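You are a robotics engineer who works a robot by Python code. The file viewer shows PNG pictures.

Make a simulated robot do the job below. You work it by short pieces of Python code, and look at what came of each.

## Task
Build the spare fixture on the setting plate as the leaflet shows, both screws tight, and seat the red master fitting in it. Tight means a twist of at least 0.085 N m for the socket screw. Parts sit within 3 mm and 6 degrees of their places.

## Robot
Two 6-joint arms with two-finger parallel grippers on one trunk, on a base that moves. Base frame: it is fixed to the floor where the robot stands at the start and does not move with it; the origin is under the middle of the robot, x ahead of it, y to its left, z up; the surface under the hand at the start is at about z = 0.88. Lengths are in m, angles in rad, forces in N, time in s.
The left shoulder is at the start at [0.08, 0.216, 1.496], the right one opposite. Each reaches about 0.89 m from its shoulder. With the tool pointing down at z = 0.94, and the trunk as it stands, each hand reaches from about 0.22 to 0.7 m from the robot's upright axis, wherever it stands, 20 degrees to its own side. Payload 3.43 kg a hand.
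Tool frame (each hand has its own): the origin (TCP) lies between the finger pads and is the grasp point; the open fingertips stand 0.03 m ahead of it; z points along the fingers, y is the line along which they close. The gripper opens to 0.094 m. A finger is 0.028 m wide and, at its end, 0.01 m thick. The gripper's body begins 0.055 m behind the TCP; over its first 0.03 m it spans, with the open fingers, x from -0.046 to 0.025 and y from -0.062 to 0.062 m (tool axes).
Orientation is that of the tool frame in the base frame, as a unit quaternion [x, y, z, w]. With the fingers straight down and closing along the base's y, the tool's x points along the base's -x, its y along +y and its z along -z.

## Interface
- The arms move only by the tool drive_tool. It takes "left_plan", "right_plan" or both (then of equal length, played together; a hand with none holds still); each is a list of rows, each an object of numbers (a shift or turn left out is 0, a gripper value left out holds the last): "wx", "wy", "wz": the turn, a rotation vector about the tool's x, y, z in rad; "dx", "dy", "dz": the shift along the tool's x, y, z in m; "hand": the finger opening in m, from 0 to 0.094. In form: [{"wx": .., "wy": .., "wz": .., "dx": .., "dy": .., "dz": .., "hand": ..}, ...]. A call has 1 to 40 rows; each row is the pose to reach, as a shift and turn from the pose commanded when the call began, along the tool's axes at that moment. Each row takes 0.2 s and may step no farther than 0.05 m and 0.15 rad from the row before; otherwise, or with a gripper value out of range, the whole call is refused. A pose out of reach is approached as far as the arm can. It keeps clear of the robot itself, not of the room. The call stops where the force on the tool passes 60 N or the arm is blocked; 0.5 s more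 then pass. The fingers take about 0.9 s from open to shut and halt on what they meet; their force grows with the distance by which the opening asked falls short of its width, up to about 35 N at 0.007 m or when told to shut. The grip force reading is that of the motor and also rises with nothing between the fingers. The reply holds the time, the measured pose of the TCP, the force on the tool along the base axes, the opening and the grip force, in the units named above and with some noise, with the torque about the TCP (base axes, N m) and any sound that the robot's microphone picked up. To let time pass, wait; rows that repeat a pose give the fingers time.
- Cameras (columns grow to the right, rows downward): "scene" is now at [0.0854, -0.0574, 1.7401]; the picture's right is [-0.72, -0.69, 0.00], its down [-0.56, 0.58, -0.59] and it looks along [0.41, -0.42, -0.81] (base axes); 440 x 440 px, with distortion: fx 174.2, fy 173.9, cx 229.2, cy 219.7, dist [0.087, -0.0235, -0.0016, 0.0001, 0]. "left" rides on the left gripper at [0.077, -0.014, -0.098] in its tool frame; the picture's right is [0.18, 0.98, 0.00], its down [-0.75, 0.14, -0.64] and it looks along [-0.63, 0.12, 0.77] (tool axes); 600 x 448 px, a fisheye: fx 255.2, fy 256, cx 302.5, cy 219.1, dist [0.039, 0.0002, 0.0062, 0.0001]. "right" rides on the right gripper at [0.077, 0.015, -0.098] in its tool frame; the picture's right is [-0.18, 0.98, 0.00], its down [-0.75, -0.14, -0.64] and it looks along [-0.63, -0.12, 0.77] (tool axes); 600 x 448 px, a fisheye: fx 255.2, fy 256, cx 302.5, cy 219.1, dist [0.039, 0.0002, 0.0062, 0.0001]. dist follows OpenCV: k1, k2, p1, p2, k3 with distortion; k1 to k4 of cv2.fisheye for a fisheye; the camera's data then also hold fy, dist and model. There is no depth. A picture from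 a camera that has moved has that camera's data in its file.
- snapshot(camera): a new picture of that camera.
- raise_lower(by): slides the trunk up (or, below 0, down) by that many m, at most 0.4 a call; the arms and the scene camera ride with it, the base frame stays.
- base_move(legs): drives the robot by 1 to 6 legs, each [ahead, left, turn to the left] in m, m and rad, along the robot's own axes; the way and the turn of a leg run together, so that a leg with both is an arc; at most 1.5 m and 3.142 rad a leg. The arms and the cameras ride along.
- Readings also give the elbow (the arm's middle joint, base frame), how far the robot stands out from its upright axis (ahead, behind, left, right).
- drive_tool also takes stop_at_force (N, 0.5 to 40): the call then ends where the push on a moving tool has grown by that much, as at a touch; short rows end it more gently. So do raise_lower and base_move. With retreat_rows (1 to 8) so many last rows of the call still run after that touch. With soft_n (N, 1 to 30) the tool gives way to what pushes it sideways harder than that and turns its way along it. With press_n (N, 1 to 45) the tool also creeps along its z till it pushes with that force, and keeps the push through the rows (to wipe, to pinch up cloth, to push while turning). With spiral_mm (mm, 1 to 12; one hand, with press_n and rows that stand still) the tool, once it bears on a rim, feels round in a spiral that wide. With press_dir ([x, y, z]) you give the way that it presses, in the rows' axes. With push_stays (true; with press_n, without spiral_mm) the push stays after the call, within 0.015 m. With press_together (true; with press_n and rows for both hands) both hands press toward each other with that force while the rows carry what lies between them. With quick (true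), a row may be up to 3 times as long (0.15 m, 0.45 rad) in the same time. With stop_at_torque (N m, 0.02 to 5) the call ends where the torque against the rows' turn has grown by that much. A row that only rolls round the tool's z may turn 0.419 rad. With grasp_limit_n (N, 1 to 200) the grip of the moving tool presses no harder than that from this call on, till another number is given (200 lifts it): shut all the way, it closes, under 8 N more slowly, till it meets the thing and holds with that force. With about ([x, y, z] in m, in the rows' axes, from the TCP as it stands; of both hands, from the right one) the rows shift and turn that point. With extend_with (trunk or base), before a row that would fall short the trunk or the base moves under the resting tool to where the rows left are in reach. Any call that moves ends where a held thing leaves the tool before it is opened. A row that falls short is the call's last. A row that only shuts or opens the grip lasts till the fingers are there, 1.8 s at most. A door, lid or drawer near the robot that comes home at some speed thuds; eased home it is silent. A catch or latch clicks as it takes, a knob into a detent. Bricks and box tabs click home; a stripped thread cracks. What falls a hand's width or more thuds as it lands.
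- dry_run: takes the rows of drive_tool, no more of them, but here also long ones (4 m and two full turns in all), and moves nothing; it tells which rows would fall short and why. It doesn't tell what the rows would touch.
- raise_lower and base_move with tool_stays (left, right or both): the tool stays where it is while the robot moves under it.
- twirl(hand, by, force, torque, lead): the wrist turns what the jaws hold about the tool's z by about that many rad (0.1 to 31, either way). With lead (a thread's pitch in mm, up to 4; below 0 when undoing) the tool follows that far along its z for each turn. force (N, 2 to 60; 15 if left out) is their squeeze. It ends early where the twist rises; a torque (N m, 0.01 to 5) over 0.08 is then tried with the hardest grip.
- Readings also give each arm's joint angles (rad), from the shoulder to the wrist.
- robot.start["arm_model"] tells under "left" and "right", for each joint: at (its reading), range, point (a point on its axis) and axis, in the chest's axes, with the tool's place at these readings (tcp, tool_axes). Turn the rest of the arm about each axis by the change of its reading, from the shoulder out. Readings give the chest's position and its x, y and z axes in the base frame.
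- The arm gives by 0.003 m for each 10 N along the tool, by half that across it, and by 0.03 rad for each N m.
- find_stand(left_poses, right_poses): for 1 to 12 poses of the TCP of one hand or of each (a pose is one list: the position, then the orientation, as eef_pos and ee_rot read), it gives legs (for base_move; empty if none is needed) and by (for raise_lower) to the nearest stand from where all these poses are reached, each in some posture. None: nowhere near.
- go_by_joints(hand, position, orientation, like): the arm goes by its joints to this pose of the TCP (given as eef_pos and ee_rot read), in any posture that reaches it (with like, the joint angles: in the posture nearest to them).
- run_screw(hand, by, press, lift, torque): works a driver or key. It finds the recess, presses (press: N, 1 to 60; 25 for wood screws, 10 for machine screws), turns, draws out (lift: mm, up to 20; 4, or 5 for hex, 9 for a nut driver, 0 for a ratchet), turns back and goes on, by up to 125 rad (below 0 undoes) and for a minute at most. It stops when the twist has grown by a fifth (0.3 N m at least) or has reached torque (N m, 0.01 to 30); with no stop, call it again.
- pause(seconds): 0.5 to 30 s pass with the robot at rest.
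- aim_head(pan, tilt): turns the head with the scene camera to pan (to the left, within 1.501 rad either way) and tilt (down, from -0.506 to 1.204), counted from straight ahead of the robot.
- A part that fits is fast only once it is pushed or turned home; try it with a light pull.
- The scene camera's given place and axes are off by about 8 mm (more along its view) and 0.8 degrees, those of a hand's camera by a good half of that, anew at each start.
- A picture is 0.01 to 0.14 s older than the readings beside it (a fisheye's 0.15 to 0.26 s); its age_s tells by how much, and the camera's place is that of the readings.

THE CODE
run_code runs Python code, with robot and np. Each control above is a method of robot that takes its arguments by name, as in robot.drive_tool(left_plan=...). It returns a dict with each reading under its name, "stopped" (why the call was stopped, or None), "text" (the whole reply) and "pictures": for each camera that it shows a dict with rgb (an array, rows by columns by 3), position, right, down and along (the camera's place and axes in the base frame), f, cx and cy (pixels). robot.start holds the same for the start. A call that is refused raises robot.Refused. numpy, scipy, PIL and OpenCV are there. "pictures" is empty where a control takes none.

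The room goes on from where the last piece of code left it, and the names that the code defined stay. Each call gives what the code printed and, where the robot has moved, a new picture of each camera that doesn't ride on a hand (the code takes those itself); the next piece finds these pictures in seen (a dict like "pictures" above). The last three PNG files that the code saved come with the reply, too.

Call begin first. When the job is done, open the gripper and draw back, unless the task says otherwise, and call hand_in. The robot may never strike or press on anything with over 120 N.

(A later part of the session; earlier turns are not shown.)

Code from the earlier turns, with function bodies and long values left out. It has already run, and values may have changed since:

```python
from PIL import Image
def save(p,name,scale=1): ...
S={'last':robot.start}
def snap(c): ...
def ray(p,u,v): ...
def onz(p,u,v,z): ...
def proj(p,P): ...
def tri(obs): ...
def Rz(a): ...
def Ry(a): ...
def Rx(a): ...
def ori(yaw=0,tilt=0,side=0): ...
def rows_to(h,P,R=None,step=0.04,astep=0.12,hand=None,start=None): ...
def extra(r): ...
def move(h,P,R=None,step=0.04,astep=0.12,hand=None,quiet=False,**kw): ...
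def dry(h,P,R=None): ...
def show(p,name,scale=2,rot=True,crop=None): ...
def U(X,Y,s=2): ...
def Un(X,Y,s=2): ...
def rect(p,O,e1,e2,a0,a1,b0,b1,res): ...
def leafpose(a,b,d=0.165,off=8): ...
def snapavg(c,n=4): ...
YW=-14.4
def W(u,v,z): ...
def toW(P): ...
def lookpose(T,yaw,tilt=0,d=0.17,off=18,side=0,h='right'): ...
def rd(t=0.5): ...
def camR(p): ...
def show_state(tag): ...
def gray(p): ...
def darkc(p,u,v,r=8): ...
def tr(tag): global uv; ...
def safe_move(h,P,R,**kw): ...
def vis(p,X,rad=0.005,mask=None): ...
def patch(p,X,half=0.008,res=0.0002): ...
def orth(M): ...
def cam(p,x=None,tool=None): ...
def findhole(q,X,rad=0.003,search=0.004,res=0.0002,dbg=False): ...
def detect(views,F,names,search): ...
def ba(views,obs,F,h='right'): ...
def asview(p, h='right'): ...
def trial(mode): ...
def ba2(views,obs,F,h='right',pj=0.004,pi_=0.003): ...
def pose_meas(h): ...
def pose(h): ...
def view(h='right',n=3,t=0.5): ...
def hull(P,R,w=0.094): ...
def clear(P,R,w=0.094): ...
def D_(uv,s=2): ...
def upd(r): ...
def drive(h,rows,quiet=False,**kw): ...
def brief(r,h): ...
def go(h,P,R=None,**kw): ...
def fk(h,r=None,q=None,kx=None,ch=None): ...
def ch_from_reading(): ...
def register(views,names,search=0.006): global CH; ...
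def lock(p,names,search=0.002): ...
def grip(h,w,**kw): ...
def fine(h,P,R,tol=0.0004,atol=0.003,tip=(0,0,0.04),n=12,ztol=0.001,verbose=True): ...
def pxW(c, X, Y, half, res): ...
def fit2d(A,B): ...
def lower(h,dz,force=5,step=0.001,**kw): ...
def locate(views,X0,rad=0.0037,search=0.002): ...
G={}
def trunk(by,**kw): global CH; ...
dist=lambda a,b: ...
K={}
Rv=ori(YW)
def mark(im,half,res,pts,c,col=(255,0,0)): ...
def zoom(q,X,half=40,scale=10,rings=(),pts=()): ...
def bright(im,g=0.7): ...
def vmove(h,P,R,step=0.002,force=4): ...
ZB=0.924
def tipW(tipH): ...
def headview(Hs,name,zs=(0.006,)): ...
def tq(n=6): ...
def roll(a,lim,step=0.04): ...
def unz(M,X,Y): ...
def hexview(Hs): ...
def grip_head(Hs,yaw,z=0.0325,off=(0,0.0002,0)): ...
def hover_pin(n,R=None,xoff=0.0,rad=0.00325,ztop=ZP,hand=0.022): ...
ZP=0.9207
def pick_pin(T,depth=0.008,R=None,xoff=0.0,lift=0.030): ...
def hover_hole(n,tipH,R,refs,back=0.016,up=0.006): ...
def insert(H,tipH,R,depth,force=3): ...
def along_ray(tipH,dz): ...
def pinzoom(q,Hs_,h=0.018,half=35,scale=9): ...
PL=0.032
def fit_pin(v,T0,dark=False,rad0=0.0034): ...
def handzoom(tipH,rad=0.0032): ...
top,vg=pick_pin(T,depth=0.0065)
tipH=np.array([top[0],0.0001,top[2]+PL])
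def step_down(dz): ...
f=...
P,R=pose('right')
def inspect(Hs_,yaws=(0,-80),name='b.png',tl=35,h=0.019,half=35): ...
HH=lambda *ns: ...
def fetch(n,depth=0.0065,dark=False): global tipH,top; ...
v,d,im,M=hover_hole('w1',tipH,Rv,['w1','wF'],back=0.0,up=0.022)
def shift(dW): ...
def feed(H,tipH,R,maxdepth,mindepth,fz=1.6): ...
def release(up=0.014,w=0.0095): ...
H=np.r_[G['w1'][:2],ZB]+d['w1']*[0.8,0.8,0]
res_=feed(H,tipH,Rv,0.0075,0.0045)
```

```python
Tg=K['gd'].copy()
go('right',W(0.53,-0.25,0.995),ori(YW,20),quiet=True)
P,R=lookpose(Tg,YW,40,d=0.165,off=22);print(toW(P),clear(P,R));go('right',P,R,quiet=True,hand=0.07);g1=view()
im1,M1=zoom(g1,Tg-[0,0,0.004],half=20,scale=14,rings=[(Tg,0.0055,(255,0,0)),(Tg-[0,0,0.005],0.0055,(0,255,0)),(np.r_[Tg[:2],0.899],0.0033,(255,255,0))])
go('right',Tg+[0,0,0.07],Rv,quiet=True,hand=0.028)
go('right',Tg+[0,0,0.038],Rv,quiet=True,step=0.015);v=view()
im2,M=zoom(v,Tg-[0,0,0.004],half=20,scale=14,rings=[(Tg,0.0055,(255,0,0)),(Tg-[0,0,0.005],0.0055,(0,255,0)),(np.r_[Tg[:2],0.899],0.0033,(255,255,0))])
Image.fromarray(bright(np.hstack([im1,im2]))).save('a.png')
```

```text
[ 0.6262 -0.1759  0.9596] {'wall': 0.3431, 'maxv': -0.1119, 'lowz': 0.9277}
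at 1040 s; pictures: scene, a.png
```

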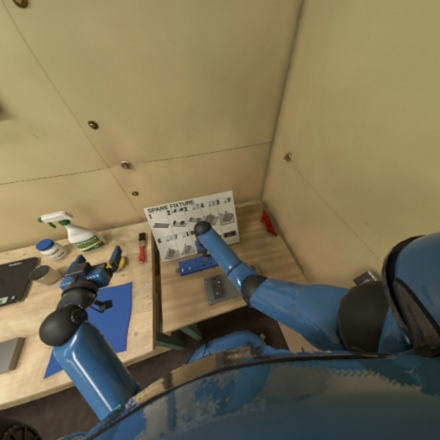

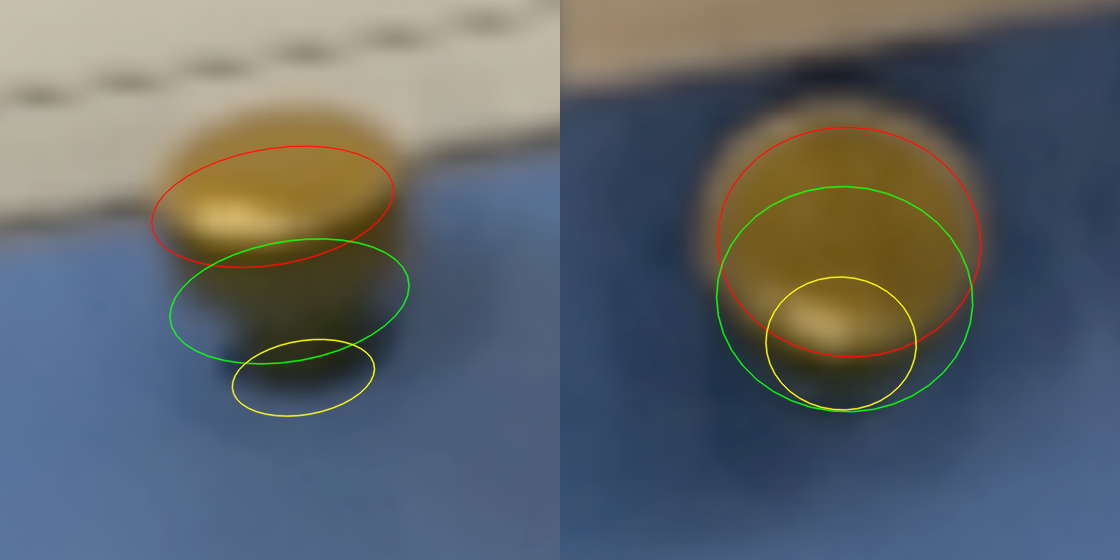

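```python
X,e=tri([(g1,*unz(M1,281,170)),(v,*unz(M,283,219))]);print(toW(X),e)
T=onz(v,*unz(M,283,219),X[2]);print(toW(T))
Pg=T+[0,0,0.0305-0.0048]-Rv@np.array([0,0.0002,0])
r=move('right',Pg,Rv,step=0.003,stop_at_force=4,quiet=True);assert not r['stopped']
fine('right',Pg,Rv,tip=(0,0,0.03),atol=0.005,tol=0.00045,ztol=0.0004,n=25)
grip('right',0.018,quiet=True);r=grip('right',0.0)
vg=view();Pt,Rt=vg['tool'];top=Rt.T@(T-Pt);print('F',S['last']['right_mean force'],'top in hand',top*1000)
r=lower('right',-0.02,force=10,step=0.002)
v1=view();Pc,Rc=v1['tool']
c=lambda d_:Pc+Rc@np.array([top[0],0.0001,top[2]+d_])
im,M1=zoom(v1,c(0.008),half=25,scale=14,rings=[(c(0),0.006,(255,0,0)),(c(0.005),0.006,(0,255,0)),(c(0.015),0.003,(255,255,0))]);Image.fromarray(bright(im)).save('a.png')
```

```text
[ 0.6574 -0.1562  0.9095] [[0.7, -0.3], [-0.7, 0.3]]
[ 0.6573 -0.1557  0.9095]
fine 18 err mm [-0.3095  0.1584 -0.2865] mrad [0.593  2.0274 0.42  ]
right W [ 0.6582 -0.1564  0.9353] z [ 0.0022  0.0001 -1.    ] yawW -0.0 F [0.7, 0.2, 0.8] T [-0.03, 0.03, -0.01] w 0.0101 gf 35.1 stop: None
F [-0.3, -0.48, 0.38] top in hand [ 0.9435  0.6288 25.7458]
right W [ 0.6576 -0.1561  0.9556] z [ 0.0011 -0.0001 -1.    ] yawW -0.1 F [-0.1, -0.1, 0.2] T [-0.02, 0.01, 0.01] w 0.0101 gf 34.9 stop: None
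at 1053 s; pictures: scene, a.png
```

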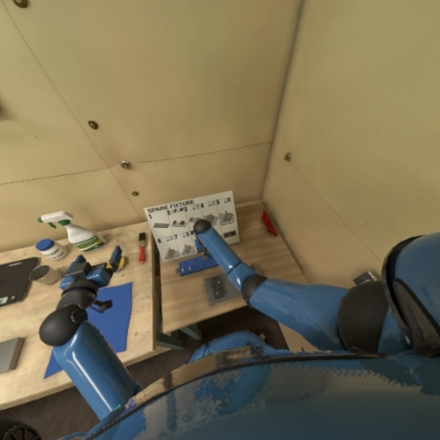

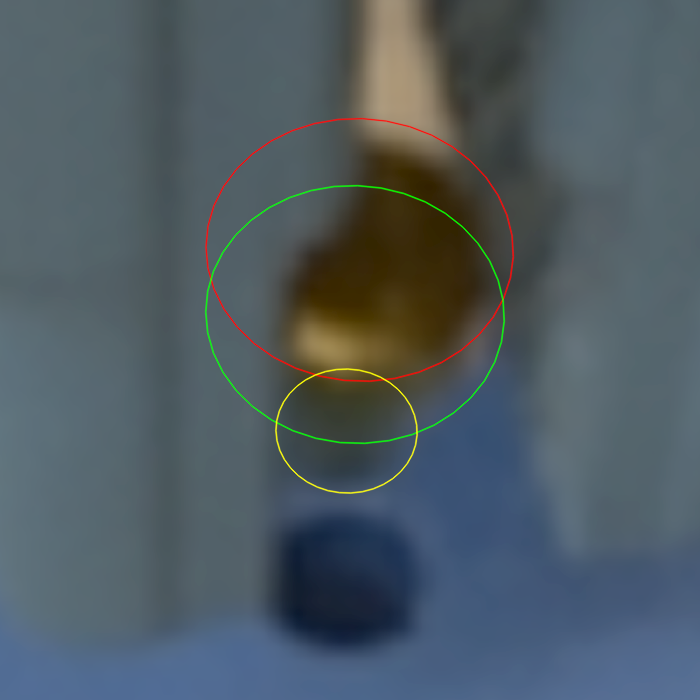

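```python
tipH=np.array([top[0]+0.0002,0.0002,top[2]+0.015])
v,d,im,M=hover_hole('wb',tipH,Rv,['wb'],back=0.010,up=0.007)
H=np.r_[G['wb'][:2],ZB]+d['wb']
res_=feed(H,tipH,Rv,0.013,0.007,fz=2.5);print(res_)
v=view();im2,M=zoom(v,H+[0,0,0.005],half=35,scale=12,rings=[(H,0.006,(255,0,0)),(H+[0,0,0.005],0.006,(255,255,0))])
Image.fromarray(np.hstack([im,bright(im2)])).save('a.png')
```

```text
wb [ 0.0766 -0.1313  0.    ] 0.52 3.48 0.10
fine 17 err mm [ 0.0102 -0.1122  0.5335] mrad [0.0777 2.2473 0.4058]
  d -0.9 F [-0.5 -1.2  1.9] [0.6319 0.3336]
  d 0.4 F [-0.7 -1.1  1.4] [-0.4074  0.1357]
  d 0.4 F [-0.2 -0.1 -0.2] [-0.0219  0.1106]
  d 1.9 F [-2.3  0.  -0. ] [-0.     -0.4861]
  d 3.3 F [-0.7  0.5  0.1] [-0.8321 -0.6279]
  d 4.3 F [ 0.2 -0.   0.1] [-1.0858 -0.0058]
  d 4.6 F [ 0.  -0.2 -0.1] [-0.3986  0.0655]
  d 5.8 F [-0.1 -0.3  0. ] [-0.2664  0.081 ]
  d 6.2 F [-0.4  0.  -0.4] [0.0099 0.1135]
  d 7.4 F [-0.  -0.2 -0.2] [-0.1083  0.0994]
  d 8.1 F [-0.   0.9 -0. ] [ 0.0271 -0.5289]
  d 9.0 F [-0.7 -0.1  0.3] [ 0.1163 -0.5186]
  d 9.0 F [ 0.1 -0.1  0.2] [ 0.1163 -0.5186]
  d 9.7 F [ 1.4 -1.   2.8] [-0.5494 -0.5089]
touch
at 1080 s; pictures: scene, a.png
```

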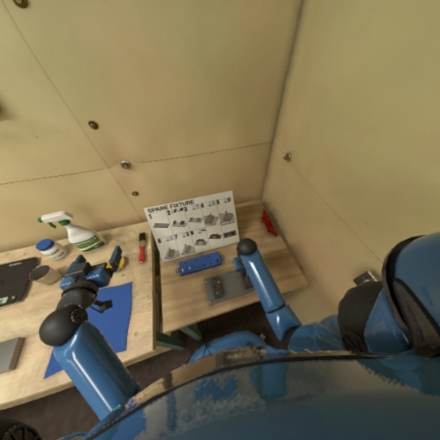

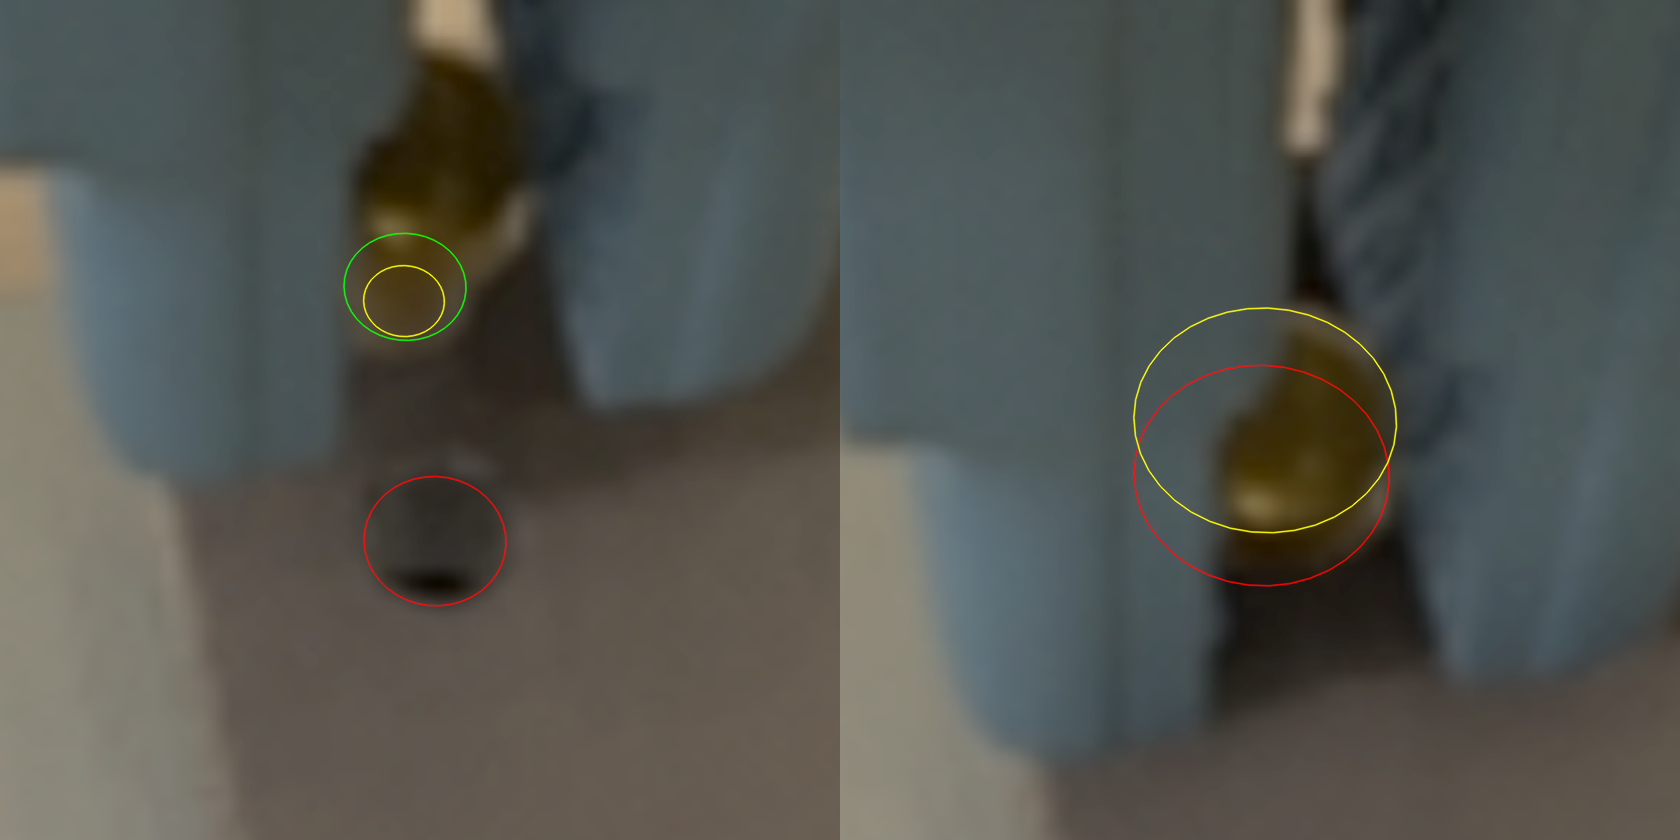

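```python
release(up=0.012,w=0.017)
grip('right',0.0,quiet=True)
P,R=pose('right');go('right',H+[0,0,0.041]+W(0,0.004,0),Rv,quiet=True,step=0.01)
r=lower('right',0.008,force=6);print('fingertip z',pose('right')[0][2]-0.031)
r=drive('right',[dict(dx=0.0)]*5,press_n=8);print('fingertip z',pose('right')[0][2]-0.031)
P,R=pose('right');go('right',P+[0,0,0.03],R,quiet=True,step=0.01)
Hb=H.copy();ims=[]
for yaw in (10,-70):
    P,R=lookpose(Hb+[0,0,0.012],YW+yaw,40,d=0.167,off=22);go('right',P,R,quiet=True,hand=0.07);q=view()
    ims.append(zoom(q,Hb+[0,0,0.003],half=25,scale=12,rings=[(Hb,0.006,(255,0,0)),(Hb+[0,0,0.005],0.0055,(255,255,0))])[0])
Image.fromarray(bright(np.hstack(ims))).save('a.png')
```

```text
[t=1087.2] ["stopped in row 8 (right hand): the force on the tool changed by as much as was asked; the commanded pose now lies on the row's line, as far along as the tool got"]
right W [ 0.5172 -0.2918  0.9606] z [ 0.0003 -0.0003 -1.    ] yawW -0.1 F [0.2, 1.0, 0.9] T [-0.01, -0.01, -0.01] w 0.0 gf 26.3 stop: stopped in row 8 (right hand): the force on the tool changed by as much as was asked; the commanded pose now lies on the row's line, as far along as the tool got
fingertip z 0.929559395680991
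right W [ 0.5175 -0.292   0.9608] z [ 0.0037 -0.0012 -1.    ] yawW 0.0 F [-0.5, 1.3, 8.5] T [0.04, 0.04, -0.04] w 0.0 gf 27.2 stop: None
fingertip z 0.9298311499340983
at 1095 s; pictures: scene, a.png
```

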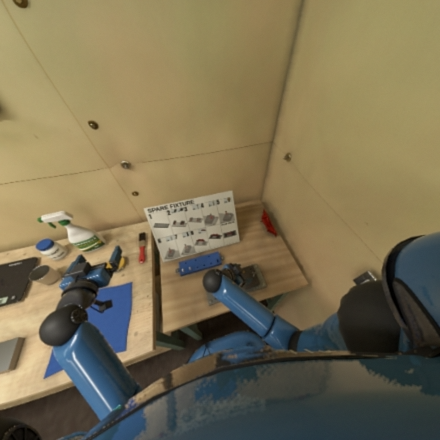

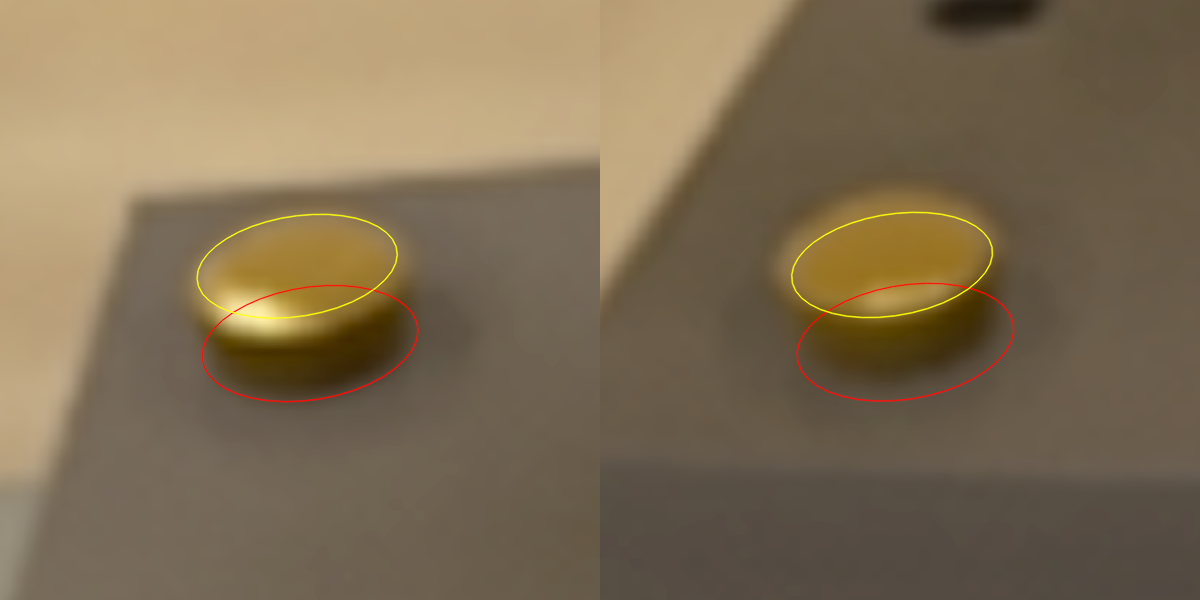

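```python
go('right',W(0.55,-0.22,1.0),ori(YW-20,10),quiet=True)
fetch('p2',depth=0.0075)
v,d,im,M=hover_hole('n2',tipH,Rv,['n2','n3','n4'],back=0.010,up=0.007);Image.fromarray(im).save('b.png')
```

```text
pin top [ 0.6175 -0.0532  0.9207] base [ 0.6176 -0.0532  0.899 ] r 3.70 score 0.68
fine 20 err mm [ 0.3077 -0.3534  0.1406] mrad [0.4603 0.9851 2.4196]
right W [ 0.6178 -0.0526  0.9436] z [ 0.002   0.0005 -1.    ] yawW 0.1 F [-0.1, -0.8, -1.2] T [-0.03, -0.01, -0.03] w 0.0054 gf 34.9 stop: None
F [-0.44, -0.39, -0.17] top in hand [ 0.3694 -0.6088 22.91  ]
right W [ 0.6187 -0.0519  0.9744] z [ 0.004   0.0012 -1.    ] yawW 0.1 F [-0.7, -0.4, 0.9] T [0.01, -0.04, 0.02] w 0.0054 gf 35.2 stop: None
n2 [-0.0176  0.5534  0.    ] 0.79 3.57 0.07
n3 [0.2606 0.3567 0.    ] 0.98 3.75 0.08
n4 [0.0771 0.6501 0.    ] 1.00 3.60 0.05
at 1121 s; pictures: scene, a.png, b.png
```

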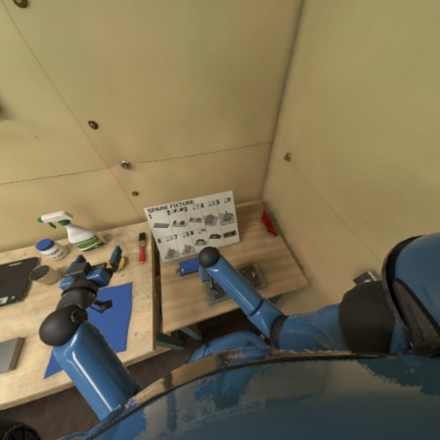

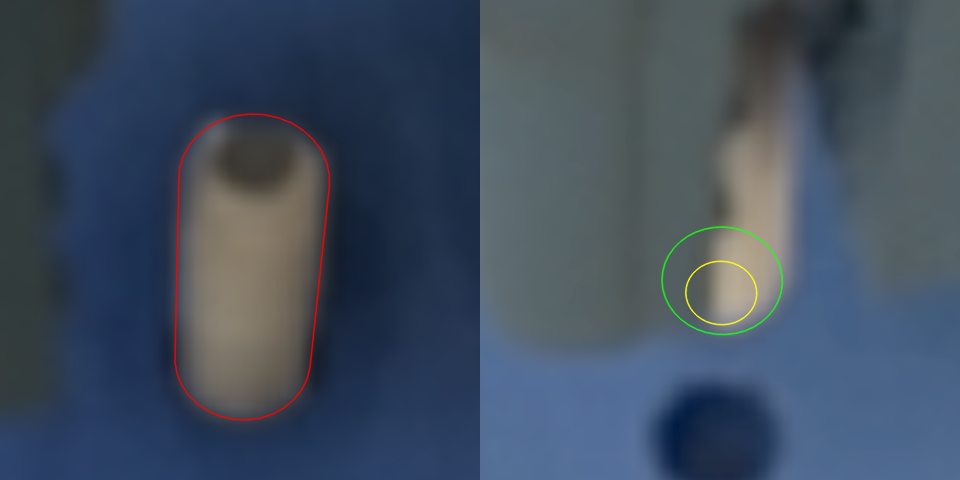

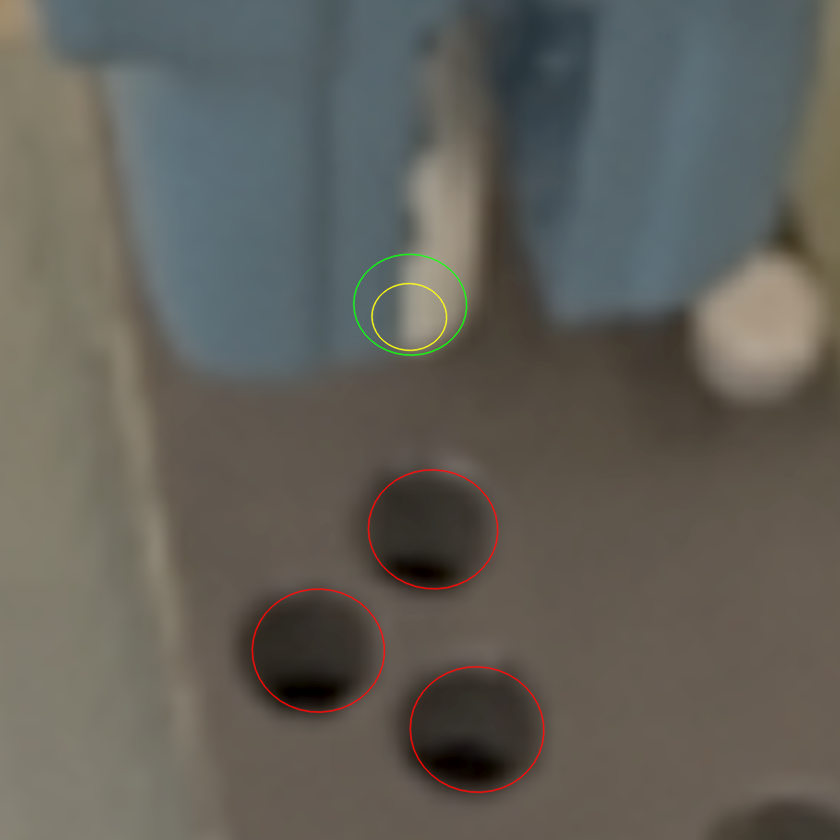

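```python
tipH[0]-=0.0003;tipH[1]=-0.0005
H=np.r_[G['n2'][:2],ZB]+np.mean([d[k] for k in d],0)
res_=feed(H,tipH,Rv,0.016,0.011,fz=3);print(res_)
assert res_ in('deep','touch')
release(up=0.02)
fetch('p1')
v,d,im,M=hover_hole('n3',tipH,Rv,['n3','n4','n5'],back=0.0,up=0.023);Image.fromarray(im).save('b.png')
```

```text
fine 25 err mm [ 0.8713 -0.6643 -0.4086] mrad [0.4125 1.0138 2.4028]
  d -1.5 F [ 0.3 -0.1 -0.1] [-0.6617 -0.001 ]
  d -0.2 F [-0.2 -0.2  0. ] [-0.4847  0.1078]
  d 0.7 F [-0.2 -0.9  1. ] [-0.0745 -0.3088]
  d 1.0 F [ 0.6 -2.   1.4] [-0.589   0.2543]
  d 1.1 F [-0.  -2.4  1.3] [-0.5709  0.1838]
  d 3.0 F [ 0.3 -0.5  0.1] [-0.7057 -0.7001]
  d 3.0 F [0.2 0.2 0.2] [-0.179  -0.5251]
  d 4.6 F [-0.1 -0.2 -0.2] [-0.42   -0.6733]
  d 5.9 F [-0.   0.2 -0. ] [-0.2633 -0.5774]
  d 6.6 F [-0.1 -0.1  0.2] [-1.1693 -0.3164]
  d 7.5 F [-0.2 -0.2 -0.1] [-0.249  -0.5689]
  d 8.1 F [-0.1 -0.4 -0.4] [-0.1749 -0.5235]
  d 9.1 F [-0.2  0.1  0.1] [-0.0659 -0.4568]
  d 9.1 F [-0.3  0.   0.1] [-0.0659 -0.4568]
  d 10.4 F [-0.3 -0.2  0.2] [ 0.0767 -0.3704]
  d 12.0 F [-0.3 -0.5  0.3] [-0.8139 -0.9174]
  d 12.6 F [-0.4  0.1  0.1] [-0.7475 -0.8767]
  d 13.2 F [-0.5 -0.3  1.7] [-0.7514 -0.8545]
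  d 13.2 F [-0.1 -0.2  3.2] [-0.5992 -0.7363]
touch
pin top [ 0.6186 -0.0185  0.9207] base [ 0.6187 -0.0187  0.899 ] r 3.67 score 0.62
fine 4 err mm [-0.1817 -0.3057 -0.2356] mrad [-1.081   2.1527  0.4806]
right W [ 0.6184 -0.0186  0.9457] z [ 0.0009 -0.002  -1.    ] yawW 0.1 F [-0.2, 0.1, 0.7] T [0.01, -0.01, -0.01] w 0.0051 gf 34.9 stop: None
F [0.08, -0.1, 0.04] top in hand [-0.1427  0.125  24.9773]
right W [ 0.6174 -0.018   0.9743] z [ 0.0009 -0.0021 -1.    ] yawW 0.1 F [-0.2, -0.1, 0.7] T [-0.02, -0.01, 0.0] w 0.005 gf 34.8 stop: None
n3 [-1.2005 -0.2151  0.    ] 0.75 3.38 0.06
n4 [-1.1739  0.179   0.    ] 0.72 3.42 0.10
n5 [-0.8696 -0.7458  0.    ] 0.51 4.14 0.09
at 1172 s; pictures: scene, a.png, b.png
```

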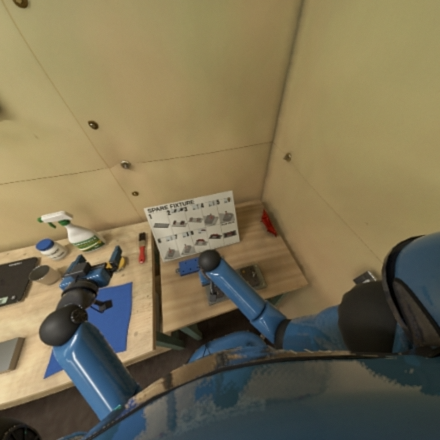

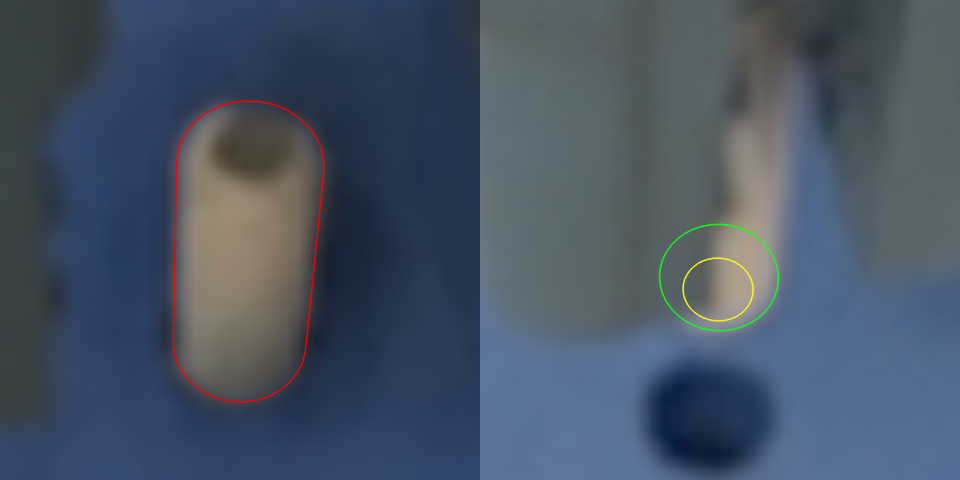

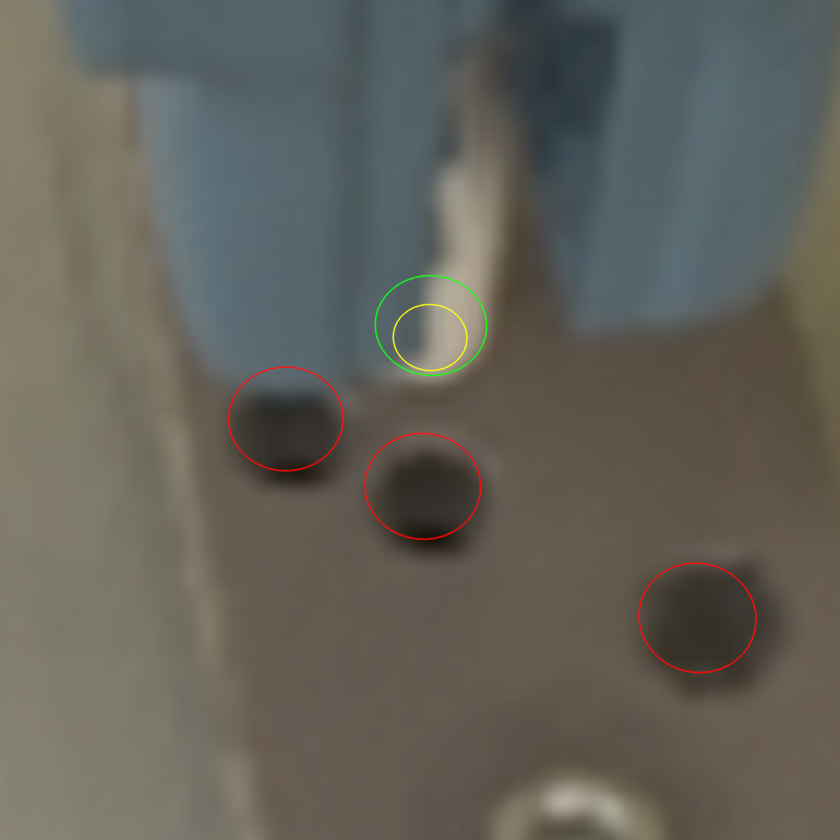

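```python
def recheck(H,tipH,R,ref,refoff,up=0.005,rad=0.004):
    r=move('right',H+[0,0,up]-R@tipH,R,step=0.003,quiet=True,stop_at_force=3);assert not r['stopped']
    v=view();X0=np.r_[G[ref][:2],ZB];X,s,rad,e=findhole(v,X0,rad=rad,search=0.002);print(ref,toW(X-X0)*1000,'%.2f %.2f %.2f'%(s,rad*1000,e))
    Pc,Rc=v['tool'];tp=Pc+Rc@tipH
    im,M=zoom(v,tp,half=35,scale=12,rings=[(tp-Rc[:,2]*0.0015,0.003,(0,255,0)),(X,0.004,(255,0,0)),(H,0.0035,(255,255,0))])
    return X-X0-refoff,bright(im)
tipH[0]+=0.0003
H=np.r_[G['n3'][:2],ZB]+d['n3']*0.7
c_,im=recheck(H,tipH,Rv,'n5',d['n5']-d['n3']);print(toW(c_)*1000)
H=np.r_[G['n3'][:2],ZB]+(c_*0.7+d['n3']*0.3)
res_=feed(H,tipH,Rv,0.008,0.0045);print(res_)
Image.fromarray(im).save('a.png')
if res_ in('deep','touch'):
    release();PV=inspect(HH('n2','n3'),yaws=(0,70))
```

```text
n5 [ 0.0594 -0.0062  0.    ] 0.57 4.06 0.14
[-0.2714  0.5246  0.    ]
fine 25 err mm [ 0.549  -0.8187 -0.4545] mrad [-1.6951  1.2963  1.824 ]
  d -1.2 F [ 0.3 -0.1  0.2] [0.2256 0.5099]
  d 0.4 F [ 0.1 -0.   0. ] [-0.3773  0.1211]
  d 0.4 F [-0.1 -1.   0.1] [-0.1327  1.0854]
  d 1.3 F [-0.1 -1.   1.6] [-0.337   0.5168]
  d 1.3 F [ 0.1 -1.5  0.8] [0.1034 0.8008]
  d 2.4 F [ 0.8 -1.3  0.4] [-0.0998  0.6135]
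  d 4.2 F [ 0.3 -0.6 -0.4] [-0.1426  0.187 ]
  d 4.2 F [-0.2 -0.5  0.2] [-0.1606  0.2572]
  d 5.8 F [-0.1 -0.3  0.1] [0.8526 0.0996]
  d 5.8 F [-0.  -0.5  0.2] [0.8526 0.0996]
  d 7.4 F [ 0.2 -0.3  0.7] [-0.0012 -0.4479]
  d 8.1 F [ 0.1 -0.5  1.7] [ 0.0771 -0.3987]
deep
at 1206 s; pictures: scene, a.png, b.png
```

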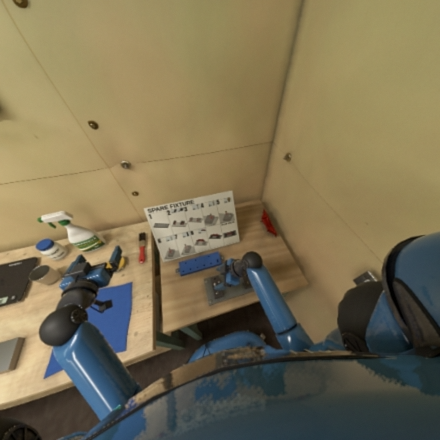

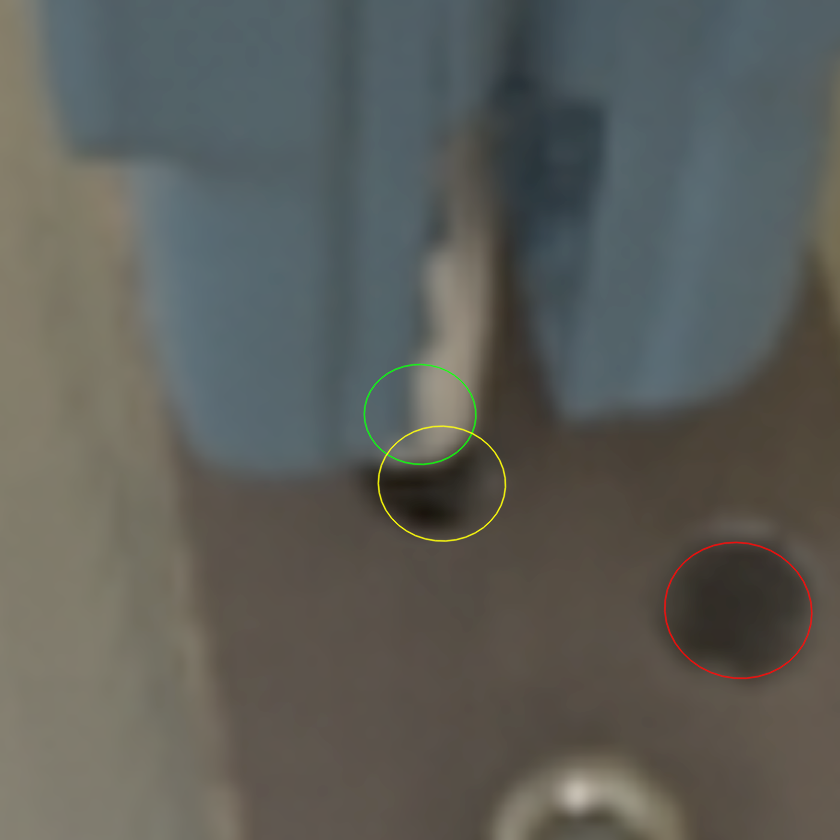

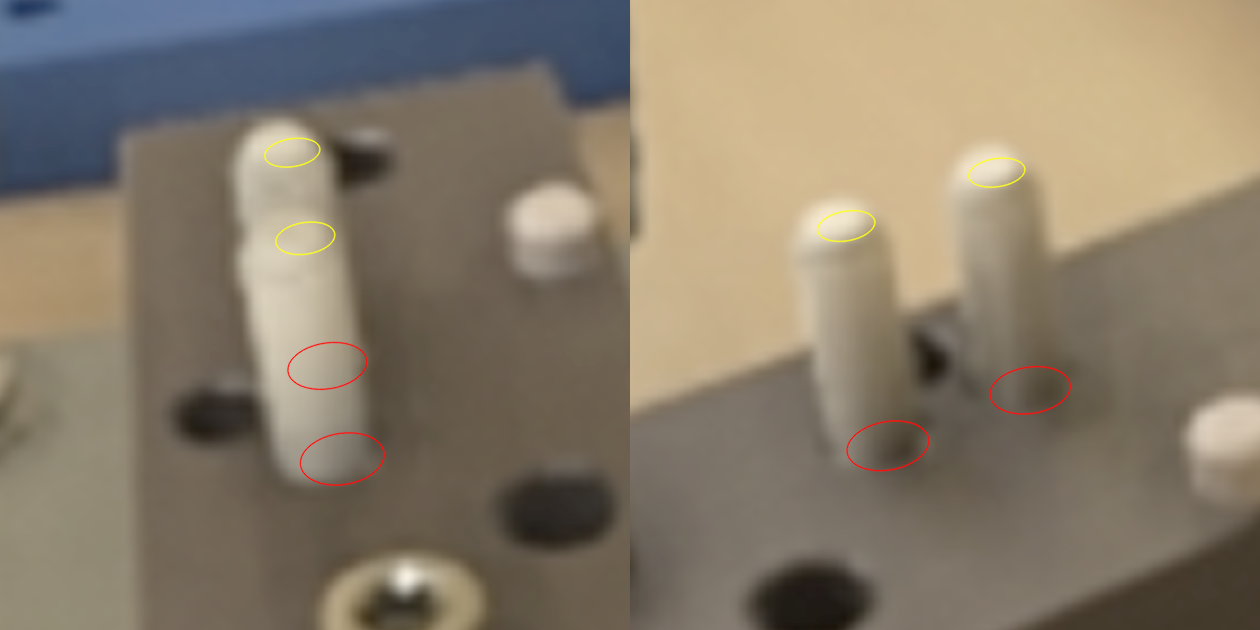

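```python
go('right',W(0.55,-0.19,1.0),ori(YW+20,10),quiet=True)
fetch('bk',dark=True)
v,d,im,M=hover_hole('n4',tipH,Rv,['n4','n5'],back=0.0,up=0.023);Image.fromarray(im).save('b.png')
```

```text
pin top [ 0.6155 -0.1931  0.9207] base [ 0.6156 -0.1929  0.899 ] r 2.97 score 0.71
fine 11 err mm [-0.0517  0.3053 -0.527 ] mrad [-0.1428  0.1654  0.4137]
right W [ 0.6154 -0.1935  0.9459] z [ 0.0002 -0.0003 -1.    ] yawW 0.0 F [0.9, -0.7, 0.3] T [0.01, 0.05, 0.03] w 0.0049 gf 34.8 stop: None
F [0.3, -0.01, 0.59] top in hand [-0.0185  0.5222 25.2122]
right W [ 0.6148 -0.1929  0.9755] z [ 0.0012 -0.0001 -1.    ] yawW 0.1 F [0.7, 0.4, 0.4] T [-0.01, -0.02, 0.0] w 0.0049 gf 35.0 stop: None
n4 [-0.7404  0.5736  0.    ] 0.81 3.49 0.09
n5 [-0.4975 -0.0601  0.    ] 0.50 4.22 0.07
at 1226 s; pictures: scene, a.png, b.png
```

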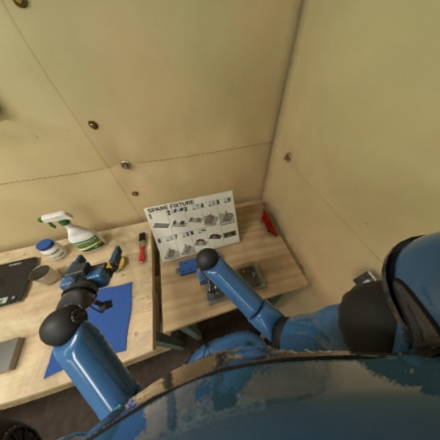

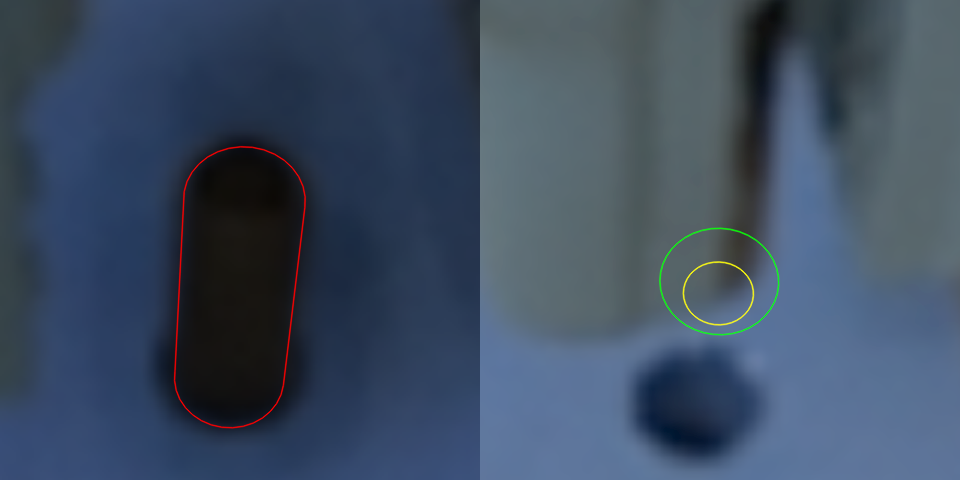

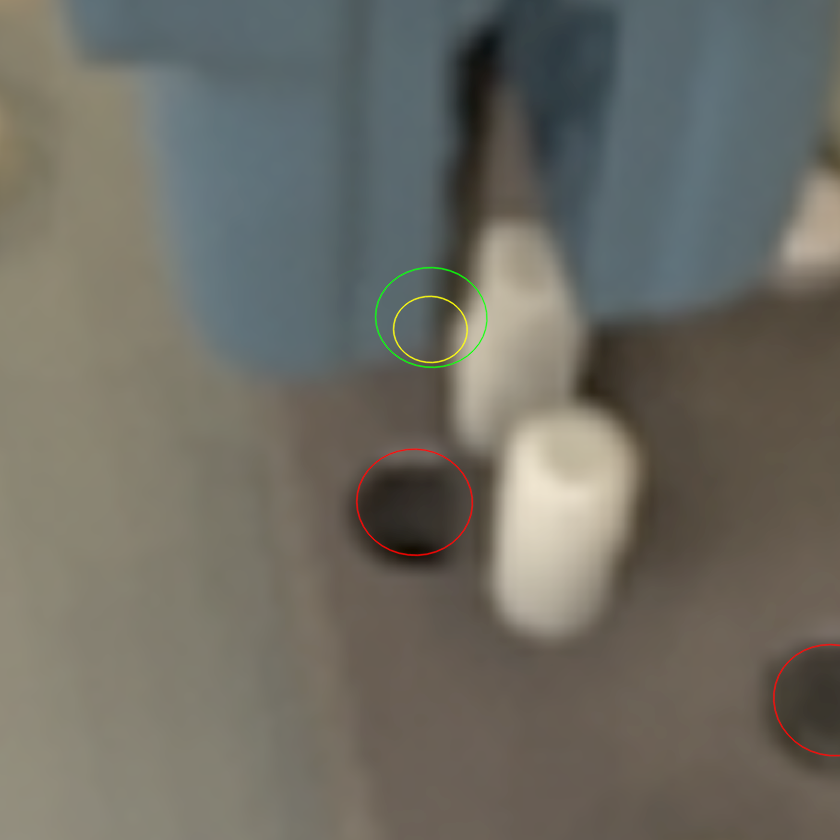

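```python
tipH=np.array([top[0]-0.0007,0.0002,top[2]+0.0315])
H=np.r_[G['n4'][:2],ZB]+d['n4']*[0.5,0.5,0]
c_,im=recheck(H,tipH,Rv,'n5',d['n5']-d['n4']);print(toW(c_)*1000)
H=np.r_[G['n4'][:2],ZB]+(c_*0.7+d['n4']*0.3)
res_=feed(H,tipH,Rv,0.008,0.0045);print(res_)
v=view();im2,M=zoom(v,H+[0,0,0.008],half=35,scale=12,rings=[(H,0.0035,(255,0,0))])
Image.fromarray(np.hstack([im,bright(im2)])).save('a.png')
```

```text
n5 [-0.0931  0.005   0.    ] 0.59 4.19 0.08
[-0.336   0.6387  0.    ]
fine 4 err mm [0.0455 0.1724 0.8298] mrad [-1.1775 -1.4157  0.4022]
  d -1.2 F [ 0.1 -0.1 -0.2] [-0.0455 -0.1724]
  d -0.2 F [-0.3 -0.1 -0.1] [ 0.6885 -0.5255]
  d 0.3 F [-1.6  0.1  1.4] [ 0.1245 -0.1546]
  d 2.0 F [-1.4  0.2  0.3] [-0.3575  0.335 ]
  d 2.0 F [-0.9 -0.4 -0.1] [0.2258 0.0033]
  d 4.0 F [-0.4 -0.1  0.2] [-0.5686 -0.5158]
  d 4.0 F [-0.4 -0.1  0.2] [-0.1303 -0.2296]
  d 5.0 F [-0.2  0.4  0.2] [-0.0081 -0.15  ]
  d 5.6 F [ 0.1 -0.5 -0.3] [ 0.072  -0.0978]
  d 6.6 F [-0.5 -0.  -0. ] [-0.3327 -0.3623]
  d 7.2 F [-0.6  0.1  1.6] [-0.5442 -0.4728]
  d 7.1 F [-0.3 -0.1  3.7] [ 0.0827 -0.5587]
touch
at 1243 s; pictures: scene, a.png
```

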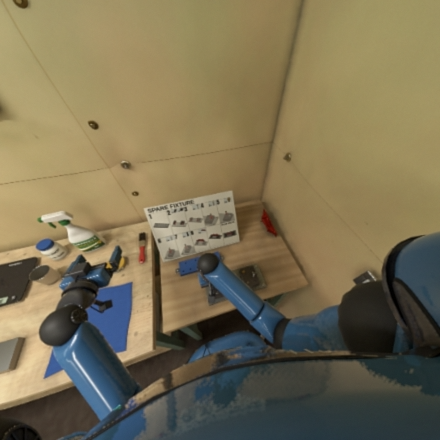

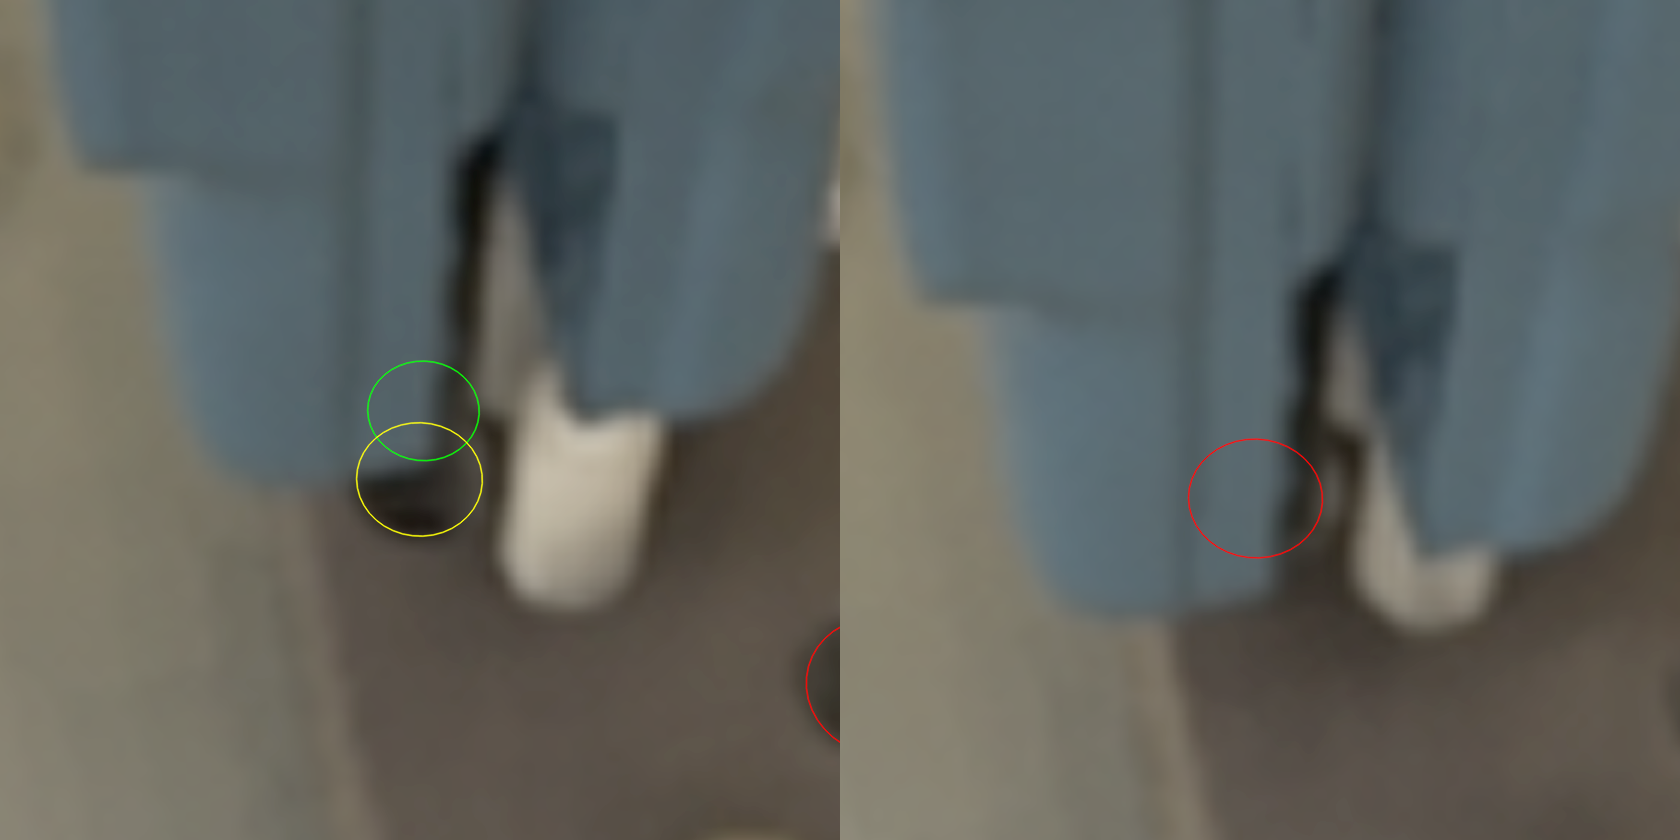

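```python
release();PV=inspect(HH('n2','n3','n4'),yaws=(0,70),name='a.png')
go('right',W(0.56,-0.25,1.01),ori(YW+20,20),quiet=True,hand=0.094)
go('right',W(0.66,-0.45,1.0),ori(YW-10,15),quiet=True)
RVW=[]
P,R=W(0.745,-0.50,0.985),ori(YW-5,14);print(clear(P,R));go('right',P,R,step=0.025);RVW.append(view())
P,R=W(0.745,-0.495,0.98),ori(YW-75,22);print(clear(P,R),dry('right',P,R))
show(RVW[0],'b.png')
```

```text
{'wall': 0.0164, 'maxv': -0.4316, 'lowz': 0.9525}
right W [ 0.7448 -0.5     0.9875] z [ 0.2259 -0.0858 -0.9704] yawW -5.1 F [0.0, 0.7, 0.2] T [0.01, -0.03, 0.01] w 0.0937 gf 0.1 stop: None
{'wall': 0.0483, 'maxv': -0.3677, 'lowz': 0.9469} every row is in reach
at 1257 s; pictures: scene, a.png, b.png
```

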